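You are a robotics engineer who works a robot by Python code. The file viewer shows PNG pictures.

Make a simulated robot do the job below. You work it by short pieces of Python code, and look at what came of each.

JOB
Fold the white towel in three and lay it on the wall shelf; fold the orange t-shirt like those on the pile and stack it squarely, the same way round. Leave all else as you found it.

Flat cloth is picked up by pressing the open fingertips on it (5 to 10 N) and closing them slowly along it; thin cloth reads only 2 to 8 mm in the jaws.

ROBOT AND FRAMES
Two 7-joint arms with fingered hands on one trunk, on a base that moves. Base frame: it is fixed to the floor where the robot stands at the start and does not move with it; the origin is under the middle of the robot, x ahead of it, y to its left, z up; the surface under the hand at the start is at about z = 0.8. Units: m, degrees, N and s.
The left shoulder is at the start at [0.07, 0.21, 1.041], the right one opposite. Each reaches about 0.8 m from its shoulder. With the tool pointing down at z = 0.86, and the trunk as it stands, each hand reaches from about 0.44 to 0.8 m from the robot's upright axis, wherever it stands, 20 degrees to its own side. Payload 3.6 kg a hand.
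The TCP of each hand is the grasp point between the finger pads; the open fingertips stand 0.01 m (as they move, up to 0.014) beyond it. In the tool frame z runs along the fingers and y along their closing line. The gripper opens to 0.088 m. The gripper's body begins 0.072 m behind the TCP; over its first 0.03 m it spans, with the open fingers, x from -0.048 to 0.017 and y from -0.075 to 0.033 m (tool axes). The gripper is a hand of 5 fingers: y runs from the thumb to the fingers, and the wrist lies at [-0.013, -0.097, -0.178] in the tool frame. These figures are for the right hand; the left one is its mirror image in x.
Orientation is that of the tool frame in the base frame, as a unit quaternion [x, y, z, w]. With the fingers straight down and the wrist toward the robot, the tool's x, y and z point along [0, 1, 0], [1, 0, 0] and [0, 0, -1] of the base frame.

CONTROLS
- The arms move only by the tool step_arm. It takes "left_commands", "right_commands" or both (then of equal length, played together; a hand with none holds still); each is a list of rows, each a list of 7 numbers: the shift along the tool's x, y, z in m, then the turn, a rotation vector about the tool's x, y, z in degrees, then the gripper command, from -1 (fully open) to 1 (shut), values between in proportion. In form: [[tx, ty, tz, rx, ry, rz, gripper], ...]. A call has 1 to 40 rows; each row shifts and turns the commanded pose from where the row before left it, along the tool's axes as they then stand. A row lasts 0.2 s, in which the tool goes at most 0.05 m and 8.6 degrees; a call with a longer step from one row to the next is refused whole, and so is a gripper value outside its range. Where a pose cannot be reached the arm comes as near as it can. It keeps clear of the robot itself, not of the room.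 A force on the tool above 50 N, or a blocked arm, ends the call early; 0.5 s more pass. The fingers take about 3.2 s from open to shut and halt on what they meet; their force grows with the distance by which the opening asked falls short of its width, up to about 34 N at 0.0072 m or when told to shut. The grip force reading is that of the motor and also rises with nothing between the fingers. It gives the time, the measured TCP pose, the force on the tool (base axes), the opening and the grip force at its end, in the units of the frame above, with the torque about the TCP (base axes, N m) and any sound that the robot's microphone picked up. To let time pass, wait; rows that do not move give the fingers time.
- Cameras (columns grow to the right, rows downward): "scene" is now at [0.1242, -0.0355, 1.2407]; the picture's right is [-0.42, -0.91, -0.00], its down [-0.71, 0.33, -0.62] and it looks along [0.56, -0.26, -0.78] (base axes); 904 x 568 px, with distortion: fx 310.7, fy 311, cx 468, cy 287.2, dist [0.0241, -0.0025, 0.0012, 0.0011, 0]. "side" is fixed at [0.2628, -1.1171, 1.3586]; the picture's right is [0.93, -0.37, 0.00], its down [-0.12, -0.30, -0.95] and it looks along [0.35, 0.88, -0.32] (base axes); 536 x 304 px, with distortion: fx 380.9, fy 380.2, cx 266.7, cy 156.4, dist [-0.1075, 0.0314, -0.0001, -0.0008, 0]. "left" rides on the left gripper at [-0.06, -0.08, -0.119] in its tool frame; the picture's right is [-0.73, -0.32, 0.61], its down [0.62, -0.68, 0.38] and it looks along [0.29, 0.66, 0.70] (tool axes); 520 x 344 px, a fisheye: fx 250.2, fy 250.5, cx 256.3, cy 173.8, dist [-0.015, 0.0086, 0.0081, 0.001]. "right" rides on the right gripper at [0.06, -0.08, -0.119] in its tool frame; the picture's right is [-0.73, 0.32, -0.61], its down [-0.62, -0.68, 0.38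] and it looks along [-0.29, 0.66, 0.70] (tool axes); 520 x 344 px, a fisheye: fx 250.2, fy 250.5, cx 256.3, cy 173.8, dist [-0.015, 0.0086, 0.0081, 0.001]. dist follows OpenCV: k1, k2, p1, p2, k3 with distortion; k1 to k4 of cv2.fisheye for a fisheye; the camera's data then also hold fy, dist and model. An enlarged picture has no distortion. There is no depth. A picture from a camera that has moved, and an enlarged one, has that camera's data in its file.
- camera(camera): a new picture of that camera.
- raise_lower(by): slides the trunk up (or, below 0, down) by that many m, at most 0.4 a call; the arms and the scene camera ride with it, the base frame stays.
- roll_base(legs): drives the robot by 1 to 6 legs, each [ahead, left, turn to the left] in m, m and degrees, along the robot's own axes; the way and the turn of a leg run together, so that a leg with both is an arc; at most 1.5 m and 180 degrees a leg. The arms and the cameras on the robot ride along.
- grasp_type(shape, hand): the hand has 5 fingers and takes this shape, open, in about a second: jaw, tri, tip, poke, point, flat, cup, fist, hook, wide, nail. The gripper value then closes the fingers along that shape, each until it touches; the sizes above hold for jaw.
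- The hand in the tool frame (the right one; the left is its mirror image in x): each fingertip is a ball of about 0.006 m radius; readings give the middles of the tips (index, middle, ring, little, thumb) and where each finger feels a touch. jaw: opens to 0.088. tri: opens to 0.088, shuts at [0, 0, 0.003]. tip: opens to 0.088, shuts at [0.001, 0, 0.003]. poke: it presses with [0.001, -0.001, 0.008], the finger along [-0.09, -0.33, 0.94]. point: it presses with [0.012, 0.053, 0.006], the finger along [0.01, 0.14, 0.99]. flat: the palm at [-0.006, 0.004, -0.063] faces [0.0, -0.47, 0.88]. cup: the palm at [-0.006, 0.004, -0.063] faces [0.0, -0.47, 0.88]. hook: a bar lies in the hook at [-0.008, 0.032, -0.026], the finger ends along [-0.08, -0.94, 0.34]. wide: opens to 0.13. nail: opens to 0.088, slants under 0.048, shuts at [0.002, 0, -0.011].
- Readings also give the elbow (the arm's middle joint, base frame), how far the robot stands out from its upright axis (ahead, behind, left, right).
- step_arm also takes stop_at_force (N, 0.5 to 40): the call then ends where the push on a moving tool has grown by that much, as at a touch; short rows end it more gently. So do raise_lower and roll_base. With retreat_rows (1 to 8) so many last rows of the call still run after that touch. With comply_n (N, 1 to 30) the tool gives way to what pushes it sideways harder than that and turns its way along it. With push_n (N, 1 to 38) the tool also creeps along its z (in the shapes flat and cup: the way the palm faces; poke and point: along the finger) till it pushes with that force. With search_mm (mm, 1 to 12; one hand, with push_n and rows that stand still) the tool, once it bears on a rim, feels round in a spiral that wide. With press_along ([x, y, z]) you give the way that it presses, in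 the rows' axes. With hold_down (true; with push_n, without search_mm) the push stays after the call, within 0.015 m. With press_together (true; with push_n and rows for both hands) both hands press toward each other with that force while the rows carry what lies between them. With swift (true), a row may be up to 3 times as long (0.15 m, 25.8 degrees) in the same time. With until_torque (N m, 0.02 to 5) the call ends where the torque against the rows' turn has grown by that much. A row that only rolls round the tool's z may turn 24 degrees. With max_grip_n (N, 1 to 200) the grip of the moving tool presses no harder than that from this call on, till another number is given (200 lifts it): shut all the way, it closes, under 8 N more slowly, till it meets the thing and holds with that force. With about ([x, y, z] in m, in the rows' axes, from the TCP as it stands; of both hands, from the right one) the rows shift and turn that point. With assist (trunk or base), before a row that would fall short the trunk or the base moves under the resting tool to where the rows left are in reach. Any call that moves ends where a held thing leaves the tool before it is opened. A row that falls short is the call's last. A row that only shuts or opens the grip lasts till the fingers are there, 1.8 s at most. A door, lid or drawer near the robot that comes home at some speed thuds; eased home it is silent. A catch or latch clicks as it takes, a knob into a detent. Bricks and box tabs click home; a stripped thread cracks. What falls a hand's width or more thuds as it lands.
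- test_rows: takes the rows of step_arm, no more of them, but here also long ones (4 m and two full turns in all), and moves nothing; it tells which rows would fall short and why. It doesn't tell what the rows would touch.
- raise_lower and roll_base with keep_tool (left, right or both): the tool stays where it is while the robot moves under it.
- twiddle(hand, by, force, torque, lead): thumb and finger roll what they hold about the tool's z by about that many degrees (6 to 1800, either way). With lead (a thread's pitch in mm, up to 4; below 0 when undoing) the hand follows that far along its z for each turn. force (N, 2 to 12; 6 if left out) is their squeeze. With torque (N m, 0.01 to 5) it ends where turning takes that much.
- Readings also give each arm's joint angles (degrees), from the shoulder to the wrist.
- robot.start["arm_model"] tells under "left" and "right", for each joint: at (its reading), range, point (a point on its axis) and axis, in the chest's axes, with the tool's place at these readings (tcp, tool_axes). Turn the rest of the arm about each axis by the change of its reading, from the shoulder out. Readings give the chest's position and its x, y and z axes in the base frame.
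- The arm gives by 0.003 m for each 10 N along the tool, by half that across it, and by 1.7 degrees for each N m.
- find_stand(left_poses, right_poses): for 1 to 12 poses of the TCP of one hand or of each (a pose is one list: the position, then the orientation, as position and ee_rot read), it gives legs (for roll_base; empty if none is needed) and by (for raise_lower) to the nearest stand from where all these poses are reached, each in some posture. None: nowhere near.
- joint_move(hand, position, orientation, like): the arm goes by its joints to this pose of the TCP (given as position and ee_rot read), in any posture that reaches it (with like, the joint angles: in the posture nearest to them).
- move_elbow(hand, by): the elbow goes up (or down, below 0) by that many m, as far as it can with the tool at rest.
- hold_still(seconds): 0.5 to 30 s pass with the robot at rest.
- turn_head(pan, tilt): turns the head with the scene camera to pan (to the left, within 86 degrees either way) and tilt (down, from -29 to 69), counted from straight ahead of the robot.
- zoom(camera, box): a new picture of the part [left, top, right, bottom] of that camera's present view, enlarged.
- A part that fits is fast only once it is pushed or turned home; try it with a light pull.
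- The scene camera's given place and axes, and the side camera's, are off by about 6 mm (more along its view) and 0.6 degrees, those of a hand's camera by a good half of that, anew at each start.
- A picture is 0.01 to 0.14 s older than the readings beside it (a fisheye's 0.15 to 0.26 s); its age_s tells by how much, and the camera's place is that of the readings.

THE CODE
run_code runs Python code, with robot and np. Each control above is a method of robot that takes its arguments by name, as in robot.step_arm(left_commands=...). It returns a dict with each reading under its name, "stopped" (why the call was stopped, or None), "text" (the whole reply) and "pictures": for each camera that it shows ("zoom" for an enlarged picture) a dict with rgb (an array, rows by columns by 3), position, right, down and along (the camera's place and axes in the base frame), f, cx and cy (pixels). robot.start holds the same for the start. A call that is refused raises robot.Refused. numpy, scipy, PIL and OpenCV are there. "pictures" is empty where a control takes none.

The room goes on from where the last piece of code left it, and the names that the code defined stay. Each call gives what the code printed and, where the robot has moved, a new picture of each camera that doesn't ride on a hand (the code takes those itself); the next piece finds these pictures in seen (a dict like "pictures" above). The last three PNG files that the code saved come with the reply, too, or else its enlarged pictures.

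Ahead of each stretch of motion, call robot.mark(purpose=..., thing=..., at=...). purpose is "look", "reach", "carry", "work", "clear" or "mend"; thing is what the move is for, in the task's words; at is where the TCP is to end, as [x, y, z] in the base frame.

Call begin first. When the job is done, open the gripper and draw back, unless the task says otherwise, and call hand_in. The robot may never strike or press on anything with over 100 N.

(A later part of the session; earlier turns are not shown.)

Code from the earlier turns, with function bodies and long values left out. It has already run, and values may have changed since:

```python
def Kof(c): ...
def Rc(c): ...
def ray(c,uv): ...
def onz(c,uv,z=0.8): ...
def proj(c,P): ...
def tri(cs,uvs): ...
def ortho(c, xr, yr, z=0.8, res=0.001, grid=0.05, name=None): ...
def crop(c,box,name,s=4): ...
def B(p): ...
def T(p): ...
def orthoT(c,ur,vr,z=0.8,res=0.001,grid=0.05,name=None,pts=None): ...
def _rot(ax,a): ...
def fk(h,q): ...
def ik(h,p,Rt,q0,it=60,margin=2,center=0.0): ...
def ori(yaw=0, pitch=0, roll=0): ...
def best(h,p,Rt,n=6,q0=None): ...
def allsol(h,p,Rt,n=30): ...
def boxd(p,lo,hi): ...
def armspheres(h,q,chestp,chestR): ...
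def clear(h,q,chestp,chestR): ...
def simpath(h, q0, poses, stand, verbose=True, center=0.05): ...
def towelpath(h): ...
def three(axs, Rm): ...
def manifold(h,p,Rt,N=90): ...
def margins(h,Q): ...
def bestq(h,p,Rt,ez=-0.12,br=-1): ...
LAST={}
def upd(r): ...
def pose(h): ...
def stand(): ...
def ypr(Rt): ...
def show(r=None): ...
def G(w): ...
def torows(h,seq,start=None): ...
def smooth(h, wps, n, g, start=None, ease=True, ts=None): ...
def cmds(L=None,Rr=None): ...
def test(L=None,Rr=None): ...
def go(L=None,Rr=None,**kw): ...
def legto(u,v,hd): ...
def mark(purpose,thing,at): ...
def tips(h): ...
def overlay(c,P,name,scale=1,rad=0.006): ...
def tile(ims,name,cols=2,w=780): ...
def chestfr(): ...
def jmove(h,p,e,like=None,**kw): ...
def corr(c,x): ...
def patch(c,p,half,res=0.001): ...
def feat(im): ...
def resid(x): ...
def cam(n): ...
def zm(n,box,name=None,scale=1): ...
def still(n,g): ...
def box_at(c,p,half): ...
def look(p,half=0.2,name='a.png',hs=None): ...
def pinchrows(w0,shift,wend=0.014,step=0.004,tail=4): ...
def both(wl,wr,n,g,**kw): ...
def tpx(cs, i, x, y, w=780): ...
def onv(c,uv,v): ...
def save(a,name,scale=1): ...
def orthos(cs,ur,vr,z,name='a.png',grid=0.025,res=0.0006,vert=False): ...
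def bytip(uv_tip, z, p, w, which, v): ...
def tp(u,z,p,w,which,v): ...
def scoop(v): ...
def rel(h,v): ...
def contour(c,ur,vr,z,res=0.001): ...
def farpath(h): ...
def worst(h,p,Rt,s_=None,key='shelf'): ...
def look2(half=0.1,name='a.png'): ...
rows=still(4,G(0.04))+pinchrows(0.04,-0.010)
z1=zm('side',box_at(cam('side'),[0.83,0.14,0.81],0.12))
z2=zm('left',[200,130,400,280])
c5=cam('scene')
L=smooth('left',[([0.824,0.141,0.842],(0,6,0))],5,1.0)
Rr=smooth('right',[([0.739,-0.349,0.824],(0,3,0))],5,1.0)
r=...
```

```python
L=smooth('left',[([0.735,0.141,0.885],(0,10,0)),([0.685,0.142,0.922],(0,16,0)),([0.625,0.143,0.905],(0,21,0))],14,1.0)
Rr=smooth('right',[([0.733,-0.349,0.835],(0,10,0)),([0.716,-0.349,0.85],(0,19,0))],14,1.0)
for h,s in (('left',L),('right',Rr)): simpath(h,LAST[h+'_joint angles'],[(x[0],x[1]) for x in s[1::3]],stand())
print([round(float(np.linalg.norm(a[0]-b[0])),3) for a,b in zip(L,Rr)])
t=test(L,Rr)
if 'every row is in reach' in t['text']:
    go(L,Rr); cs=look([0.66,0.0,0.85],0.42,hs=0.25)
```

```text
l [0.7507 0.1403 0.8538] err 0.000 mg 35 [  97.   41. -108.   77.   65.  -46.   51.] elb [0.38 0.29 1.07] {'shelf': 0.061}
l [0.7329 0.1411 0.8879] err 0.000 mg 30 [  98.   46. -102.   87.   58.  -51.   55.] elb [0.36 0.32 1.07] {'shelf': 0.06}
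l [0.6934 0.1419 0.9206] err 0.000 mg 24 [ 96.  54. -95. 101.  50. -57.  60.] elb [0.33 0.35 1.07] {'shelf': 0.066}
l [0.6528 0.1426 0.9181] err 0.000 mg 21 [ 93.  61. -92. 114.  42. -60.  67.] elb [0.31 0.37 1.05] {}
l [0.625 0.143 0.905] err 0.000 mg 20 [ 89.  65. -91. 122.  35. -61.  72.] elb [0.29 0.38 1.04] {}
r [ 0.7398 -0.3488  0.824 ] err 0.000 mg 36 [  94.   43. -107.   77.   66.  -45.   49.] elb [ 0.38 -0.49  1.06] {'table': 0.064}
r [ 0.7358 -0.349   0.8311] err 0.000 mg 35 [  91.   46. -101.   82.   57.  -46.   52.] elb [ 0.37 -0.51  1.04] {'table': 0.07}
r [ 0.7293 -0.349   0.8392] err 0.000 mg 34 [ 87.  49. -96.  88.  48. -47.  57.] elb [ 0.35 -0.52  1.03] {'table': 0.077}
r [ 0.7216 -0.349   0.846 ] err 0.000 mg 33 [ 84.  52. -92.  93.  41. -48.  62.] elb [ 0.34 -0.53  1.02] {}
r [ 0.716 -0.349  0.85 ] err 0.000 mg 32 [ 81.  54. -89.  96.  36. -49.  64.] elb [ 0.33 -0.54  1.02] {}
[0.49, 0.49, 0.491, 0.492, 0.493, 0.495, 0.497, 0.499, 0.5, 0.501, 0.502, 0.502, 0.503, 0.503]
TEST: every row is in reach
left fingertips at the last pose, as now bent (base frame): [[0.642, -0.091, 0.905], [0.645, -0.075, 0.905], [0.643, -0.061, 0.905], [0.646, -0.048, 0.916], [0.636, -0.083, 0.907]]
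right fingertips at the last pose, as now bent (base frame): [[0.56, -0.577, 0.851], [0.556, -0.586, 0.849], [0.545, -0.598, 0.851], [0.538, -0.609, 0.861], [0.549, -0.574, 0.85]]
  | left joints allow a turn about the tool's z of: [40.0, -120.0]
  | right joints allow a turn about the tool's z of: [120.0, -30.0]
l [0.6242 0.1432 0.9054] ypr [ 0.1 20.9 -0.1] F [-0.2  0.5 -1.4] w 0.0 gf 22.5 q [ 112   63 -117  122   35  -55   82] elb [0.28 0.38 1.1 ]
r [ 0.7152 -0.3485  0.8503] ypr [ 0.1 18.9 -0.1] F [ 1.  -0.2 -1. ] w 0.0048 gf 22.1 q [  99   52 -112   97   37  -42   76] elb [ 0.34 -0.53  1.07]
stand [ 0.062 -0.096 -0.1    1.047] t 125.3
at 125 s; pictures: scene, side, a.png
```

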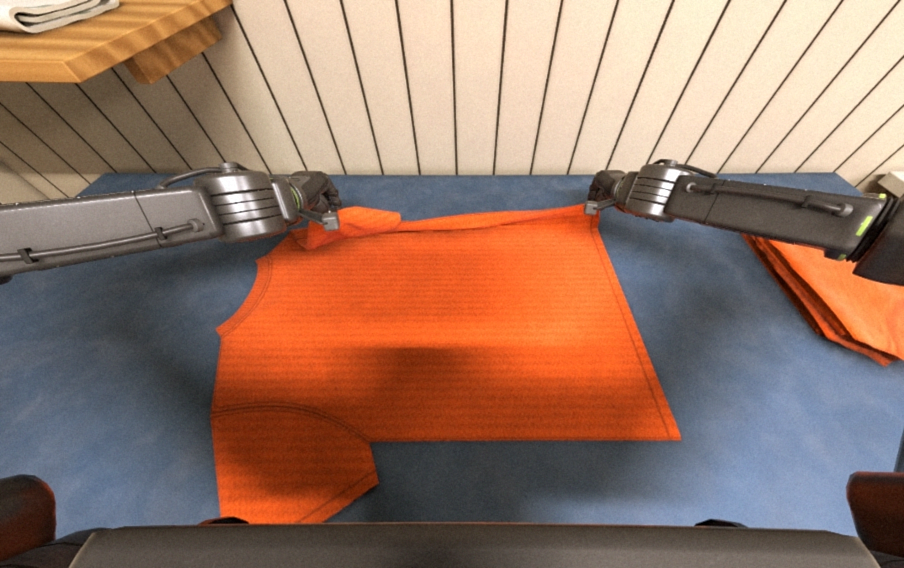

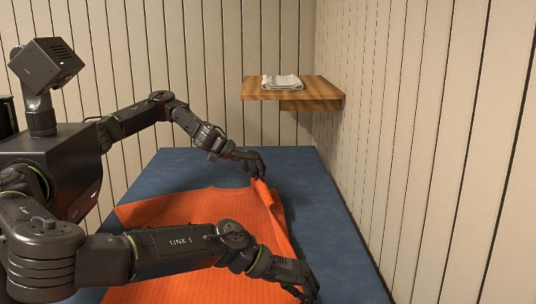

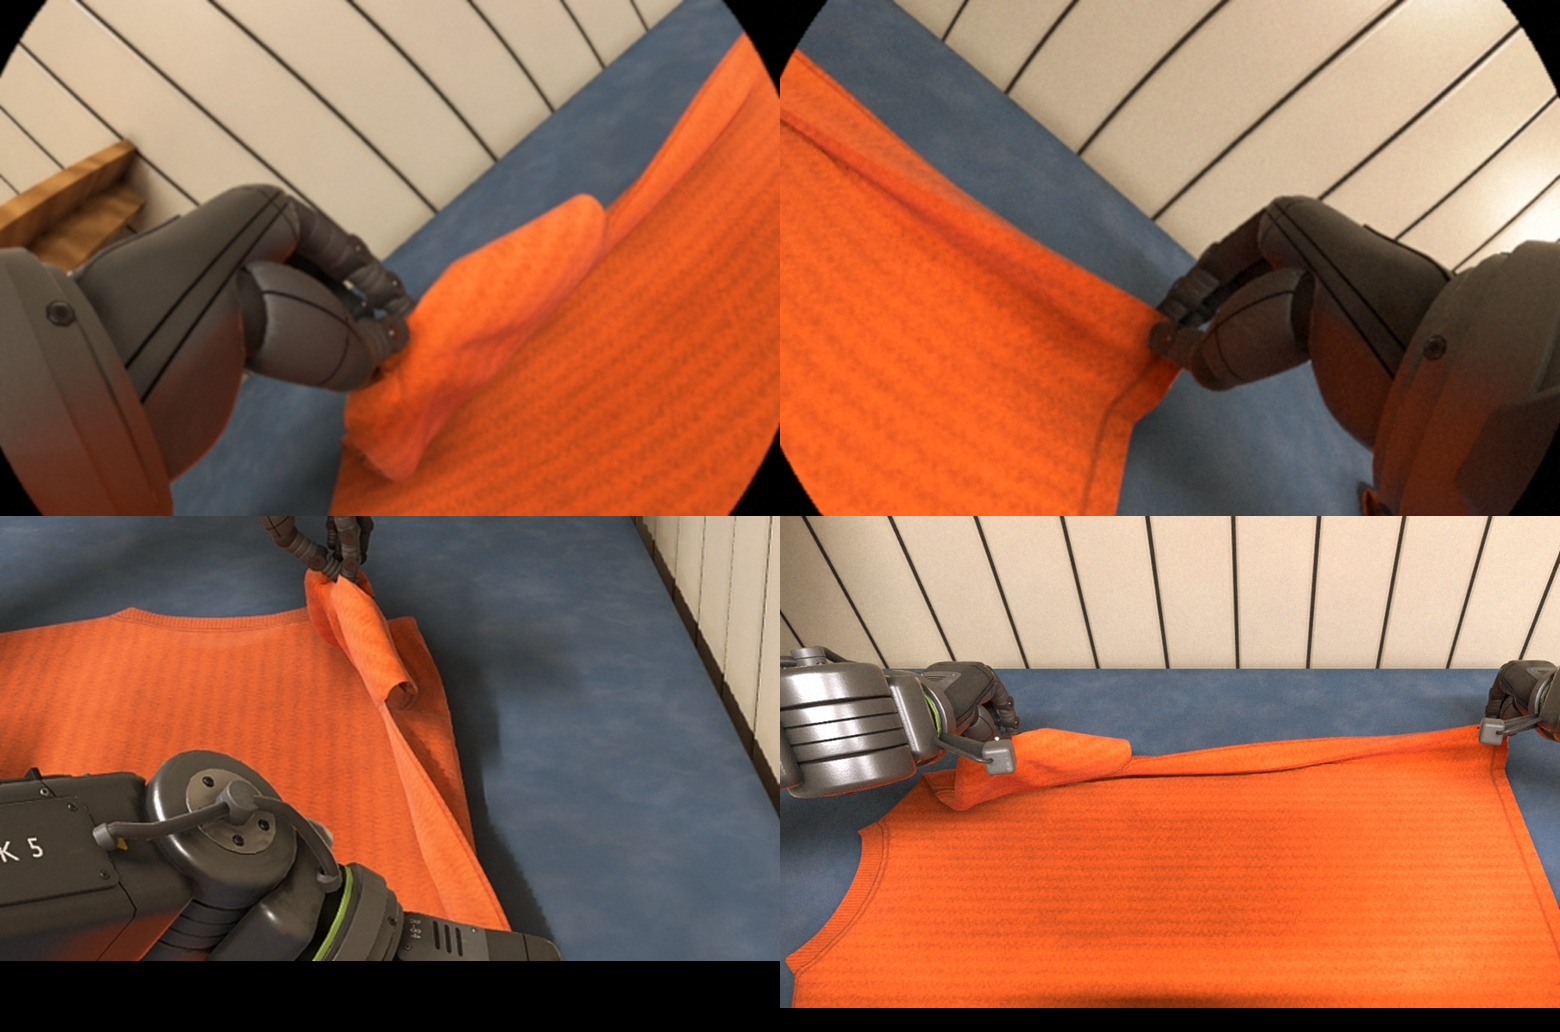

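```python
r=robot.roll_base(legs=[[-0.07,0,0]]); show(r)
if not r['stopped']:
    L=smooth('left',[([0.529,0.143,0.868],(0,24,0)),([0.513,0.143,0.825],(0,27,0))],11,1.0)
    Rr=smooth('right',[([0.627,-0.349,0.838],(0,25,0)),([0.615,-0.349,0.822],(0,28,0))],11,1.0)
    for h,s in (('left',L),('right',Rr)): simpath(h,LAST[h+'_joint angles'],[(x[0],x[1]) for x in s[4::3]],stand())
    t=test(L,Rr)
    if 'every row is in reach' in t['text']:
        go(L,Rr); cs=look([0.60,0.0,0.82],0.42,hs=0.25)
        orthos([cam('scene')],(0.25,0.80),(-0.42,0.38),0.806,'b.png',grid=0.05,res=0.0007)
```

```text
l [0.553  0.1441 0.9055] ypr [ 0.2 21.  -0.1] F [-0.2  0.  -0.9] w 0.0 gf 22.4 q [ 112   63 -117  122   35  -55   82] elb [0.21 0.38 1.09]
r [ 0.6448 -0.3476  0.8496] ypr [ 0.2 18.8 -0.1] F [ 0.2 -0.9 -0.8] w 0.0048 gf 22.1 q [  99   52 -113   97   37  -42   76] elb [ 0.27 -0.53  1.07]
stand [-0.008 -0.096  0.2    1.047] t 127.3
l [0.5311 0.143  0.8722] err 0.000 mg 17 [  92.   67. -103.  127.   23.  -59.   83.] elb [0.2  0.39 1.05] {}
l [0.5189 0.143  0.844 ] err 0.000 mg 15 [ 82.  69. -99. 129.  13. -60.  87.] elb [0.19 0.39 1.02] {'table': 0.072}
l [0.513 0.143 0.825] err 0.000 mg 15 [ 74.  69. -95. 129.   6. -60.  89.] elb [0.19 0.39 1.01] {'table': 0.051}
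r [ 0.6304 -0.3489  0.841 ] err 0.000 mg 36 [  89.   57. -103.  102.   23.  -45.   81.] elb [ 0.25 -0.54  1.04] {'table': 0.072}
r [ 0.6206 -0.349   0.8307] err 0.000 mg 34 [ 81.  59. -97. 105.  16. -47.  83.] elb [ 0.24 -0.55  1.02] {'table': 0.058}
r [ 0.615 -0.349  0.822] err 0.000 mg 34 [ 75.  60. -92. 106.  11. -47.  83.] elb [ 0.24 -0.55  1.  ] {'table': 0.047}
TEST: every row is in reach
left fingertips at the last pose, as now bent (base frame): [[0.537, -0.053, 0.826], [0.54, -0.037, 0.826], [0.538, -0.022, 0.825], [0.54, -0.009, 0.835], [0.531, -0.044, 0.827]]
right fingertips at the last pose, as now bent (base frame): [[0.466, -0.542, 0.824], [0.462, -0.552, 0.823], [0.45, -0.563, 0.824], [0.442, -0.573, 0.833], [0.454, -0.539, 0.821]]
  | left joints allow a turn about the tool's z of: [50.0, -60.0]
  | right joints allow a turn about the tool's z of: [110.0, -340.0]
l [0.5119 0.143  0.8258] ypr [ 0.1 26.9 -0.1] F [ 0.   0.5 -0.4] w 0.0 gf 21.7 q [  97   67 -121  130    5  -59   99] elb [0.2  0.39 1.05]
r [ 0.6141 -0.3485  0.8228] ypr [ 0.1 27.9 -0. ] F [ 0.7 -0.6 -0.3] w 0.0048 gf 22.5 q [  88   58 -108  107   10  -46   92] elb [ 0.24 -0.55  1.03]
stand [-0.01  -0.096  0.2    1.046] t 130.2
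at 130 s; pictures: scene, side, a.png, b.png
```

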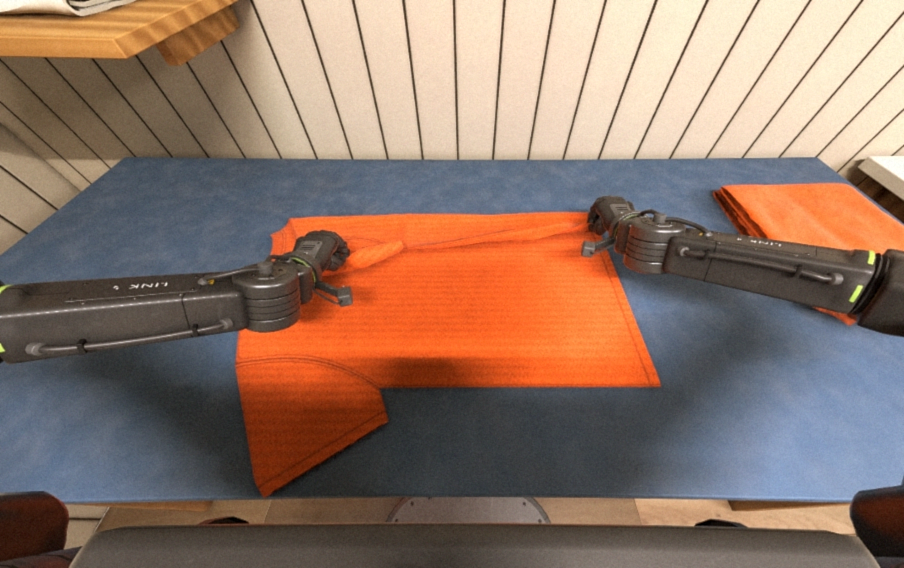

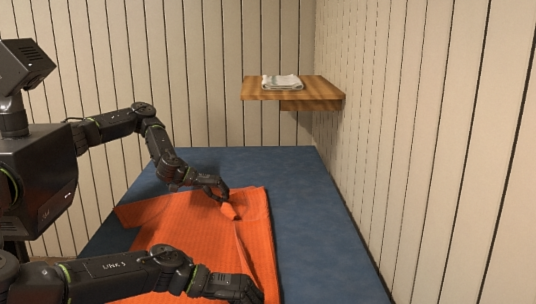

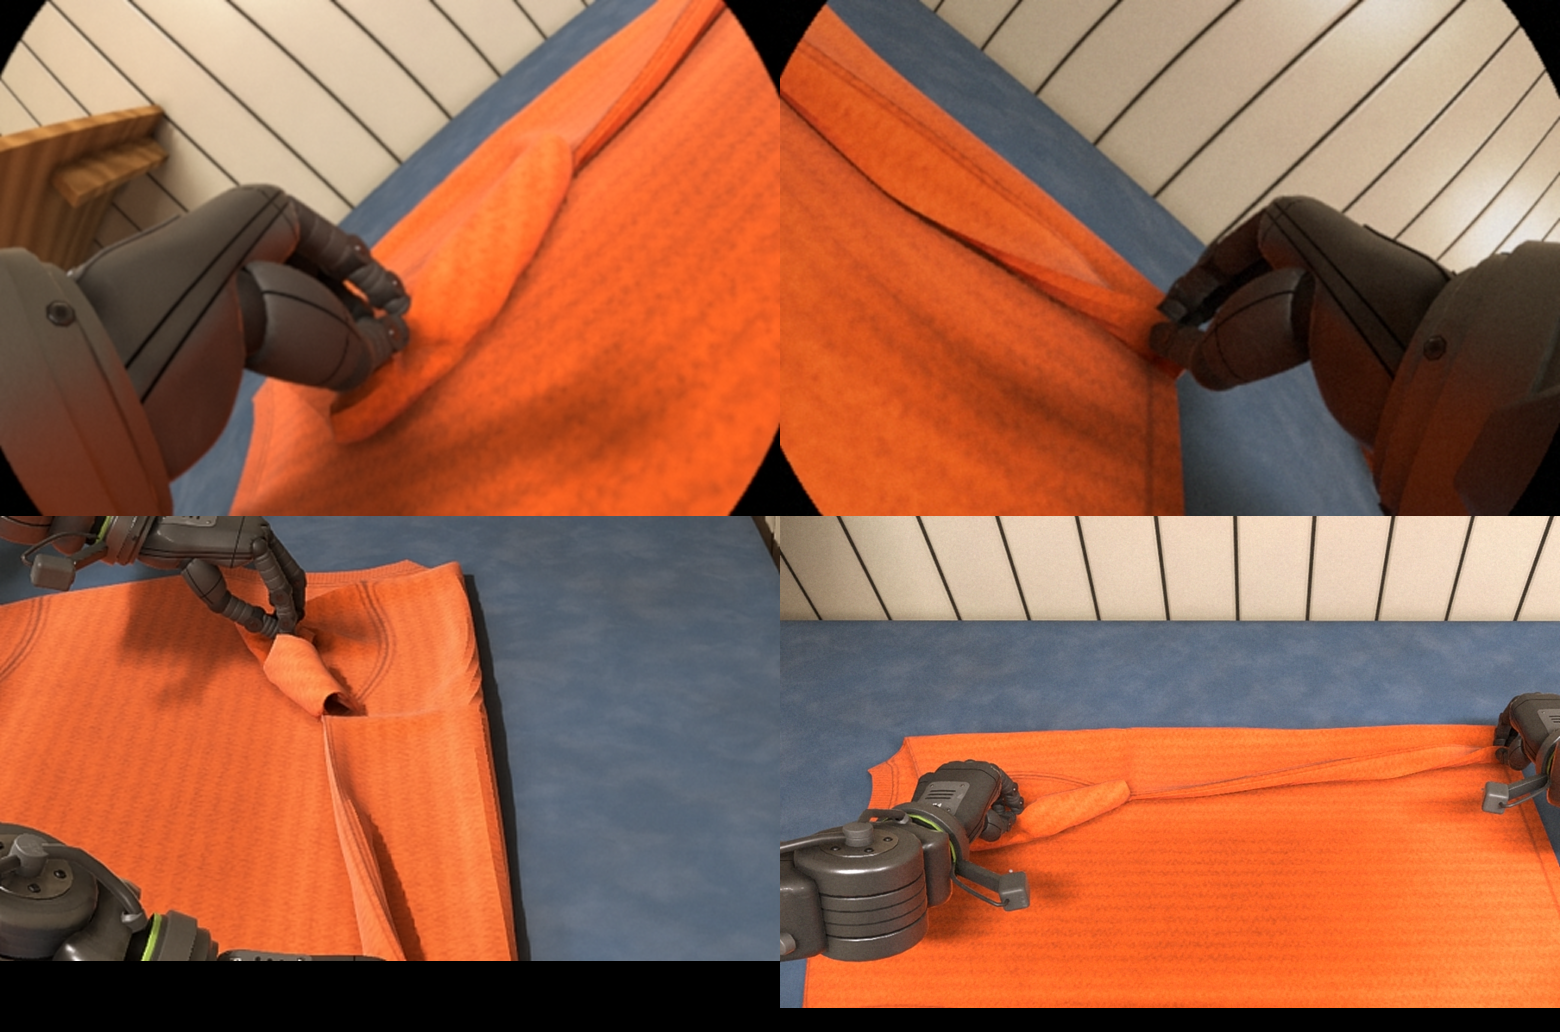

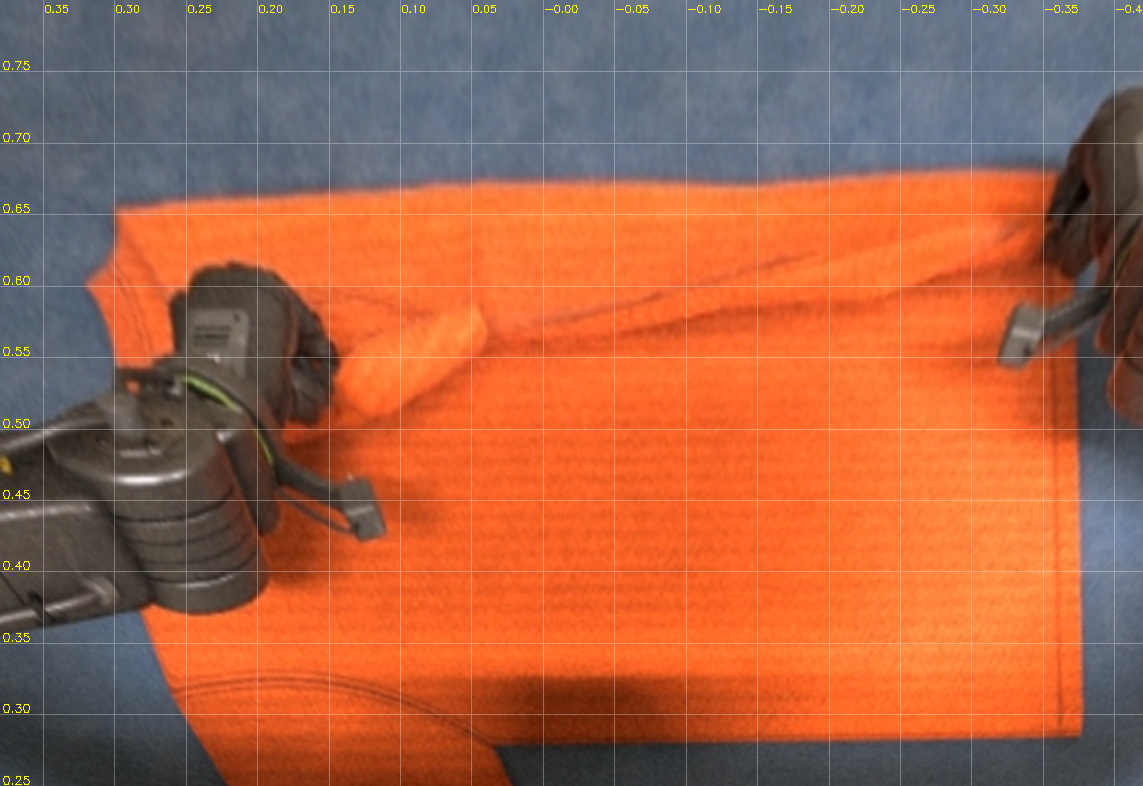

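```python
tab=[(0.000,0.828,24,0.013),(-0.001,0.826,19,0.018),(-0.002,0.824,14,0.024),(-0.004,0.822,10,0.030),(-0.006,0.820,6,0.036),(-0.009,0.8185,3,0.042),(-0.012,0.8175,1,0.048),(-0.016,0.817,0,0.054),(-0.020,0.817,0,0.06)]
uL=T(tips('left'))[:2,0].mean(); uR=T(tips('right'))[:2,0].mean(); print(uL,uR)
L=[bytip(uL+du,z+0.001,p,w,1,0.143) for du,z,p,w in tab]; Rr=[bytip(uR+du,z,p,w,1,-0.349) for du,z,p,w in tab]
mark('work','the orange t-shirt',L[-1][0])
t=test(L,Rr)
if 'every row is in reach' in t['text']:
    go(L,Rr); cs=look([0.58,0.0,0.82],0.42,hs=0.25)
```

```text
0.519626945690081 0.6239772296722981
TEST: every row is in reach
left fingertips at the last pose, as now bent (base frame): [[0.49, -0.035, 0.815], [0.494, -0.02, 0.816], [0.493, -0.005, 0.819], [0.499, 0.006, 0.829], [0.487, -0.028, 0.82]]
right fingertips at the last pose, as now bent (base frame): [[0.422, -0.527, 0.815], [0.417, -0.536, 0.814], [0.407, -0.548, 0.818], [0.403, -0.559, 0.828], [0.41, -0.524, 0.818]]
  | left joints allow a turn about the tool's z of: [140.0, -100.0]
  | right joints allow a turn about the tool's z of: [90.0, -100.0]
l [0.4645 0.1428 0.8193] ypr [-0.2  0.1 -0.1] F [ 0.1 -0.1  0.1] w 0.0592 gf 0.0 q [ 109   66 -122  128   49  -59   76] elb [0.2  0.38 1.08]
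r [ 0.5686 -0.3494  0.8186] ypr [-0.1  0.1 -0.1] F [ 1.1 -0.3  0. ] w 0.0614 gf 0.0 q [ 102   55 -115  103   60  -51   62] elb [ 0.25 -0.54  1.08]
stand [-0.009 -0.096  0.2    1.047] t 132.6
at 133 s; pictures: scene, side, a.png
```

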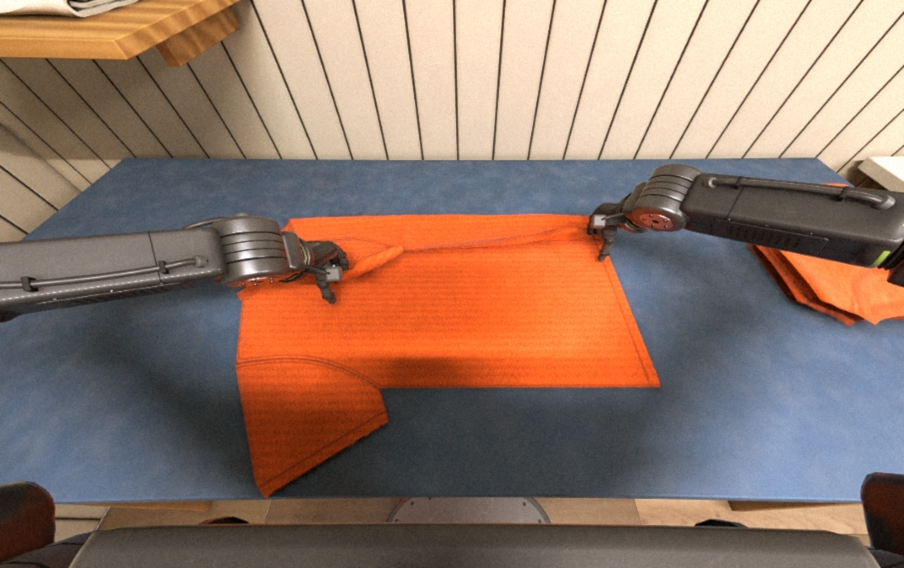

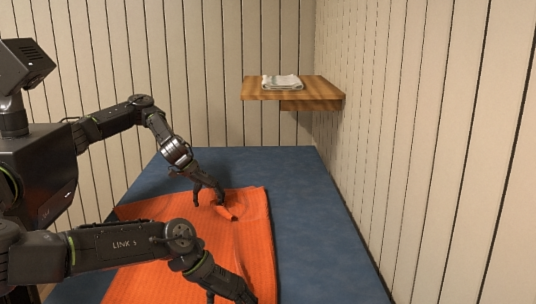

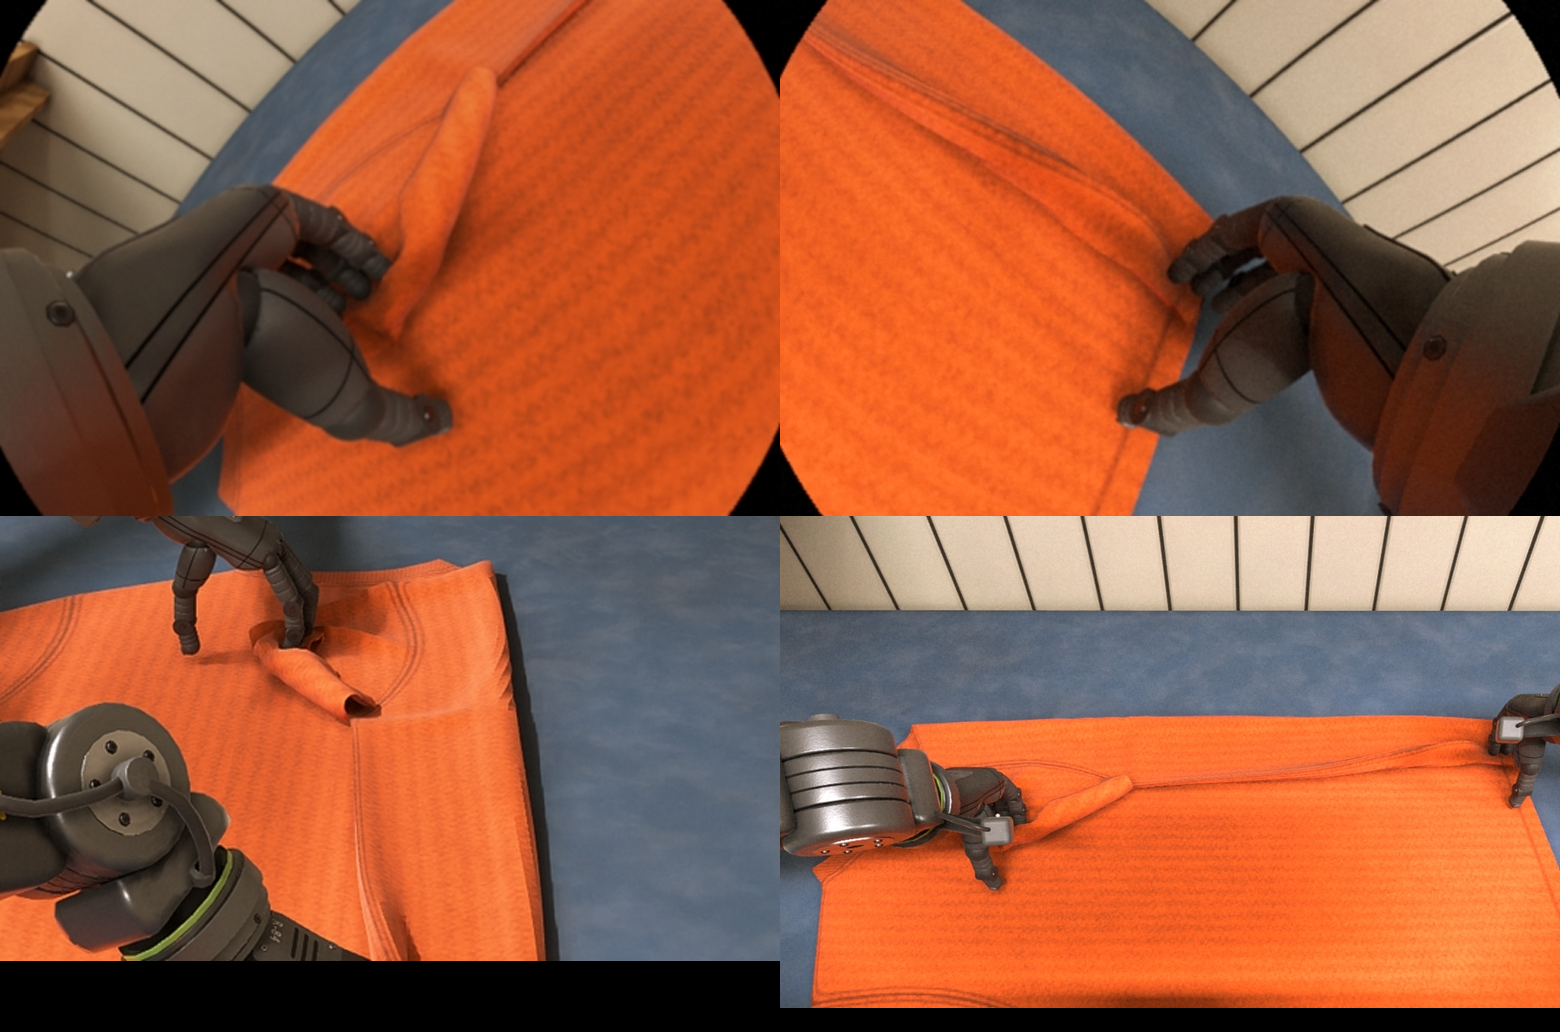

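```python
pl=pose('left')[0]; pr=pose('right')[0]
L=smooth('left',[(pl+[-0.026,-0.012,0.001],(0,0,0)),(pl+[-0.048,-0.022,0.010],(0,-2,0)),(pl+[-0.062,-0.026,0.035],(0,-5,0))],14,G(0.06),ease=False)
Rr=smooth('right',[(pr+[-0.022,0,0.0],(0,0,0)),(pr+[-0.045,0,0.008],(0,0,0)),(pr+[-0.065,0,0.035],(0,0,0))],14,G(0.06),ease=False)
mark('work','the orange t-shirt',L[-1][0])
t=test(L,Rr)
if 'every row is in reach' in t['text']:
    go(L,Rr); cs=look([0.55,0.0,0.82],0.42,hs=0.22)
```

```text
TEST: every row is in reach
left fingertips at the last pose, as now bent (base frame): [[0.449, -0.047, 0.848], [0.454, -0.034, 0.848], [0.46, -0.021, 0.85], [0.466, -0.01, 0.862], [0.384, -0.018, 0.854]]
right fingertips at the last pose, as now bent (base frame): [[0.386, -0.51, 0.85], [0.383, -0.524, 0.85], [0.377, -0.537, 0.853], [0.374, -0.55, 0.864], [0.316, -0.49, 0.85]]
  | left joints allow a turn about the tool's z of: [150.0, -90.0]
  | right joints allow a turn about the tool's z of: [90.0, -110.0]
l [0.4021 0.1169 0.8546] ypr [ 0.3 -4.7  0.1] F [ 0.2 -0.2 -0.9] w 0.0596 gf 0.0 q [ 115   67 -119  140   60  -70   79] elb [0.19 0.39 1.09]
r [ 0.5029 -0.3498  0.8528] ypr [-0.1  0.1  0.1] F [ 0.6 -0.2 -0.6] w 0.0608 gf 0.0 q [ 110   65 -116  120   59  -59   66] elb [ 0.21 -0.57  1.08]
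stand [-0.01  -0.096  0.2    1.046] t 136.0
at 136 s; pictures: scene, side, a.png
```

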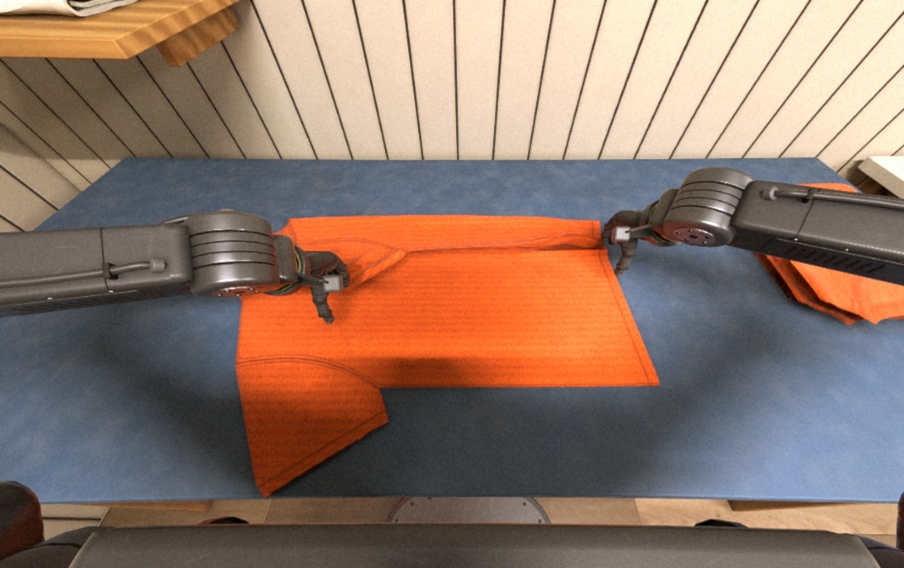

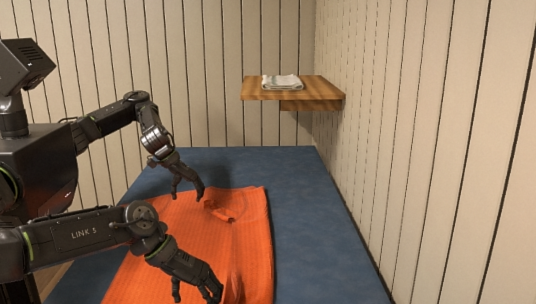

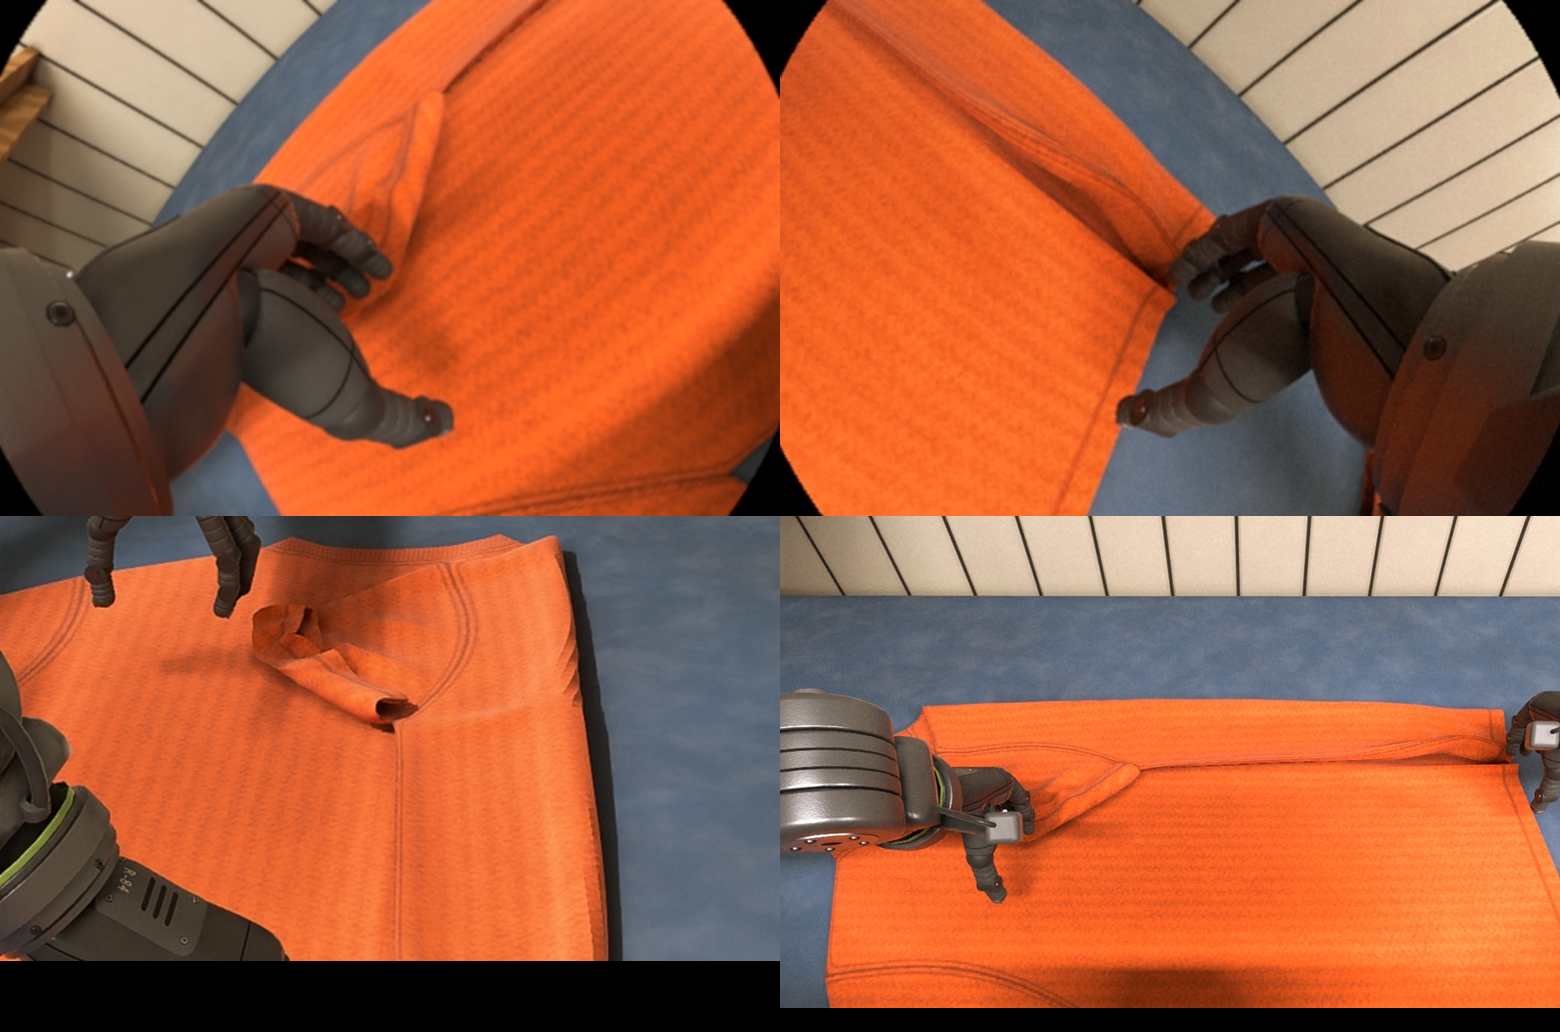

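```python
sc_=cam('scene')
zA=zm('scene',box_at(sc_,[0.60,-0.30,0.81],0.16)); zB=zm('right',[130,70,330,230]); zC=zm('left',[190,40,340,220]); zD=zm('side',box_at(cam('side'),[0.52,0.12,0.815],0.11))
tile([zA['rgb'],zB['rgb'],zD['rgb'],zC['rgb']],'a.png')
orthos([zm('scene',[230,190,680,400])],(0.40,0.72),(-0.42,0.36),0.808,'b.png',grid=0.05,res=0.0005)
```

```text
at 136 s; pictures: a.png, b.png
```

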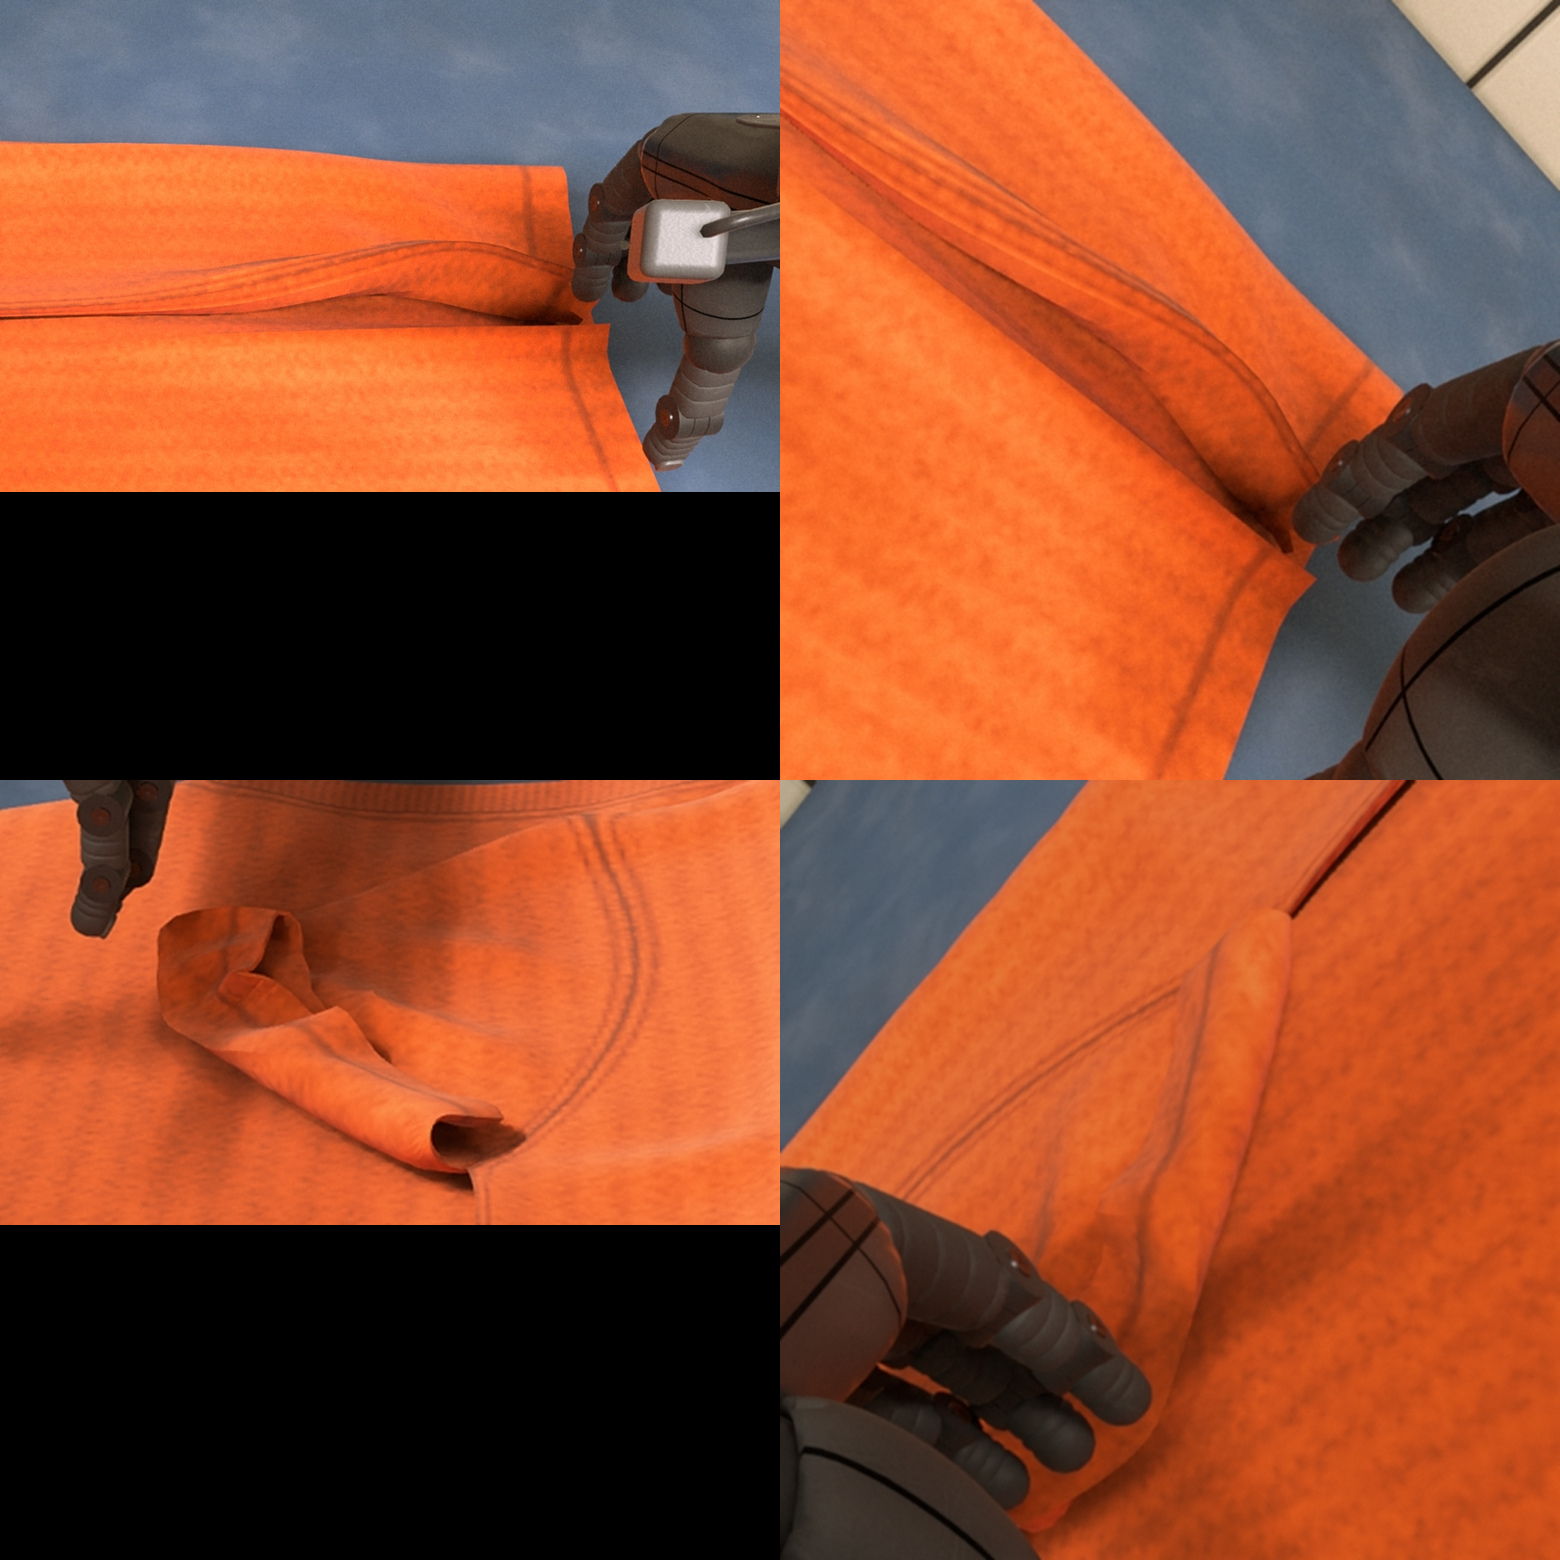

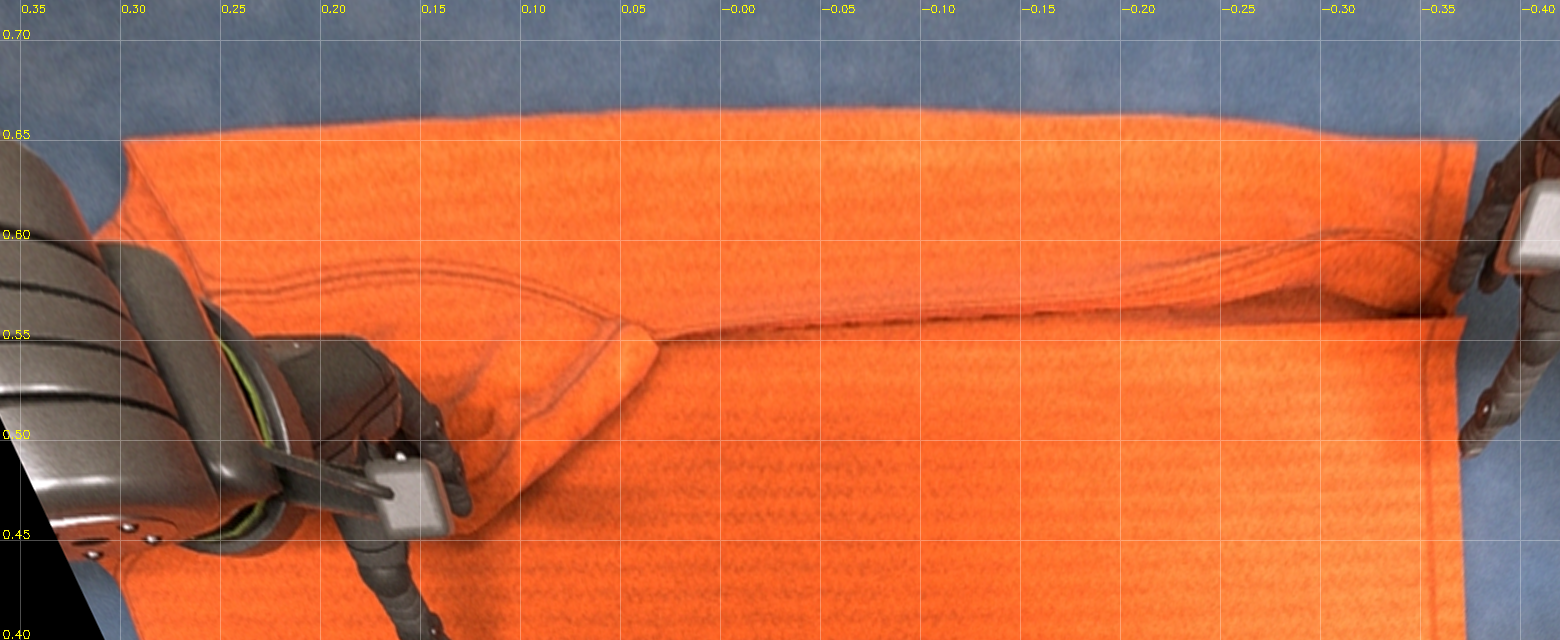

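```python
def tippose(h,p,e,w,which=1):
    # TCP so that the middle of index+middle tips (or the thumb tip) is at p
    s=1 if h=='right' else -1; Rt=ori(*e)
    off=np.array([-0.002*s,w/2+0.006,0.003]) if which>0 else np.array([0,-w/2-0.006,0.0015])
    return (np.array(p)-Rt@off,tuple(e))
mark('mend','the orange t-shirt',[0.612,-0.35,0.82])
eL=(28,-10,0); wL=0.082
L=smooth('left',[tippose('left',[0.50,0.135,0.86],(18,-8,0),wL),tippose('left',[0.531,0.140,0.838],eL,wL),tippose('left',[0.532,0.141,0.8165],eL,wL)],13,G(wL))
eR=(0,-10,0)
Rr=smooth('right',[tippose('right',[0.60,-0.35,0.845],(0,-7,0),0.06),tippose('right',[0.622,-0.35,0.828],eR,0.06),tippose('right',[0.623,-0.35,0.816],eR,0.06)],13,G(0.06))
t=test(L,Rr)
if 'every row is in reach' in t['text']:
    go(L,Rr)
    Rt=pose('right')[1]; dv=Rt.T@np.array([0.0028,0,0])
    r=robot.step_arm(right_commands=still(4,G(0.06))+[[*map(float,dv),0,0,0,G(0.06)]]*8+still(1,G(0.06)),push_n=3,press_along=[float(x) for x in Rt.T@np.array([0,0,-1.])]); show(r)
    sc_=cam('scene')
    zA=zm('scene',box_at(sc_,[0.60,-0.30,0.81],0.16)); zB=cam('right'); zC=cam('left'); zD=zm('side',box_at(cam('side'),[0.50,0.12,0.815],0.11))
    tile([zA['rgb'],zB['rgb'],zD['rgb'],zC['rgb']],'a.png')
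```

```text
TEST: every row is in reach
left fingertips at the last pose, as now bent (base frame): [[0.538, -0.061, 0.818], [0.536, -0.047, 0.818], [0.535, -0.033, 0.821], [0.537, -0.02, 0.831], [0.467, -0.066, 0.83]]
right fingertips at the last pose, as now bent (base frame): [[0.466, -0.538, 0.816], [0.461, -0.551, 0.816], [0.458, -0.565, 0.819], [0.456, -0.578, 0.83], [0.397, -0.518, 0.829]]
  | left joints allow a turn about the tool's z of: [140.0, -60.0]
  | right joints allow a turn about the tool's z of: [80.0, -80.0]
l [0.492  0.1175 0.8269] ypr [ 28.  -10.1   0.3] F [-0.4 -0.   0.3] w 0.0796 gf 0.0 q [ 112   48 -122  115   69  -73   99] elb [0.27 0.33 1.12]
r [ 0.5892 -0.3478  0.8257] ypr [  0.1 -10.    0.3] F [-0.2 -0.7  0. ] w 0.0608 gf 0.1 q [ 103   48 -114   89   79  -56   47] elb [ 0.28 -0.52  1.09]
stand [-0.009 -0.096  0.2    1.046] t 139.2
  | right joints allow a turn about the tool's z of: [70.0, -70.0]
l [0.4917 0.1176 0.8269] ypr [ 28.  -10.1   0.3] F [-0.3 -0.2  0.3] w 0.0796 gf 0.0 q [ 112   48 -122  115   69  -72   99] elb [0.27 0.33 1.12]
r [ 0.6113 -0.3479  0.8198] ypr [ 0.2 -9.7  0.1] F [-1.3  0.3  3.1] w 0.061 gf 0.0 q [ 101   44 -113   82   81  -54   43] elb [ 0.3  -0.5   1.08]
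stand [-0.009 -0.096  0.2    1.046] t 142.5
at 142 s; pictures: scene, side, a.png
```

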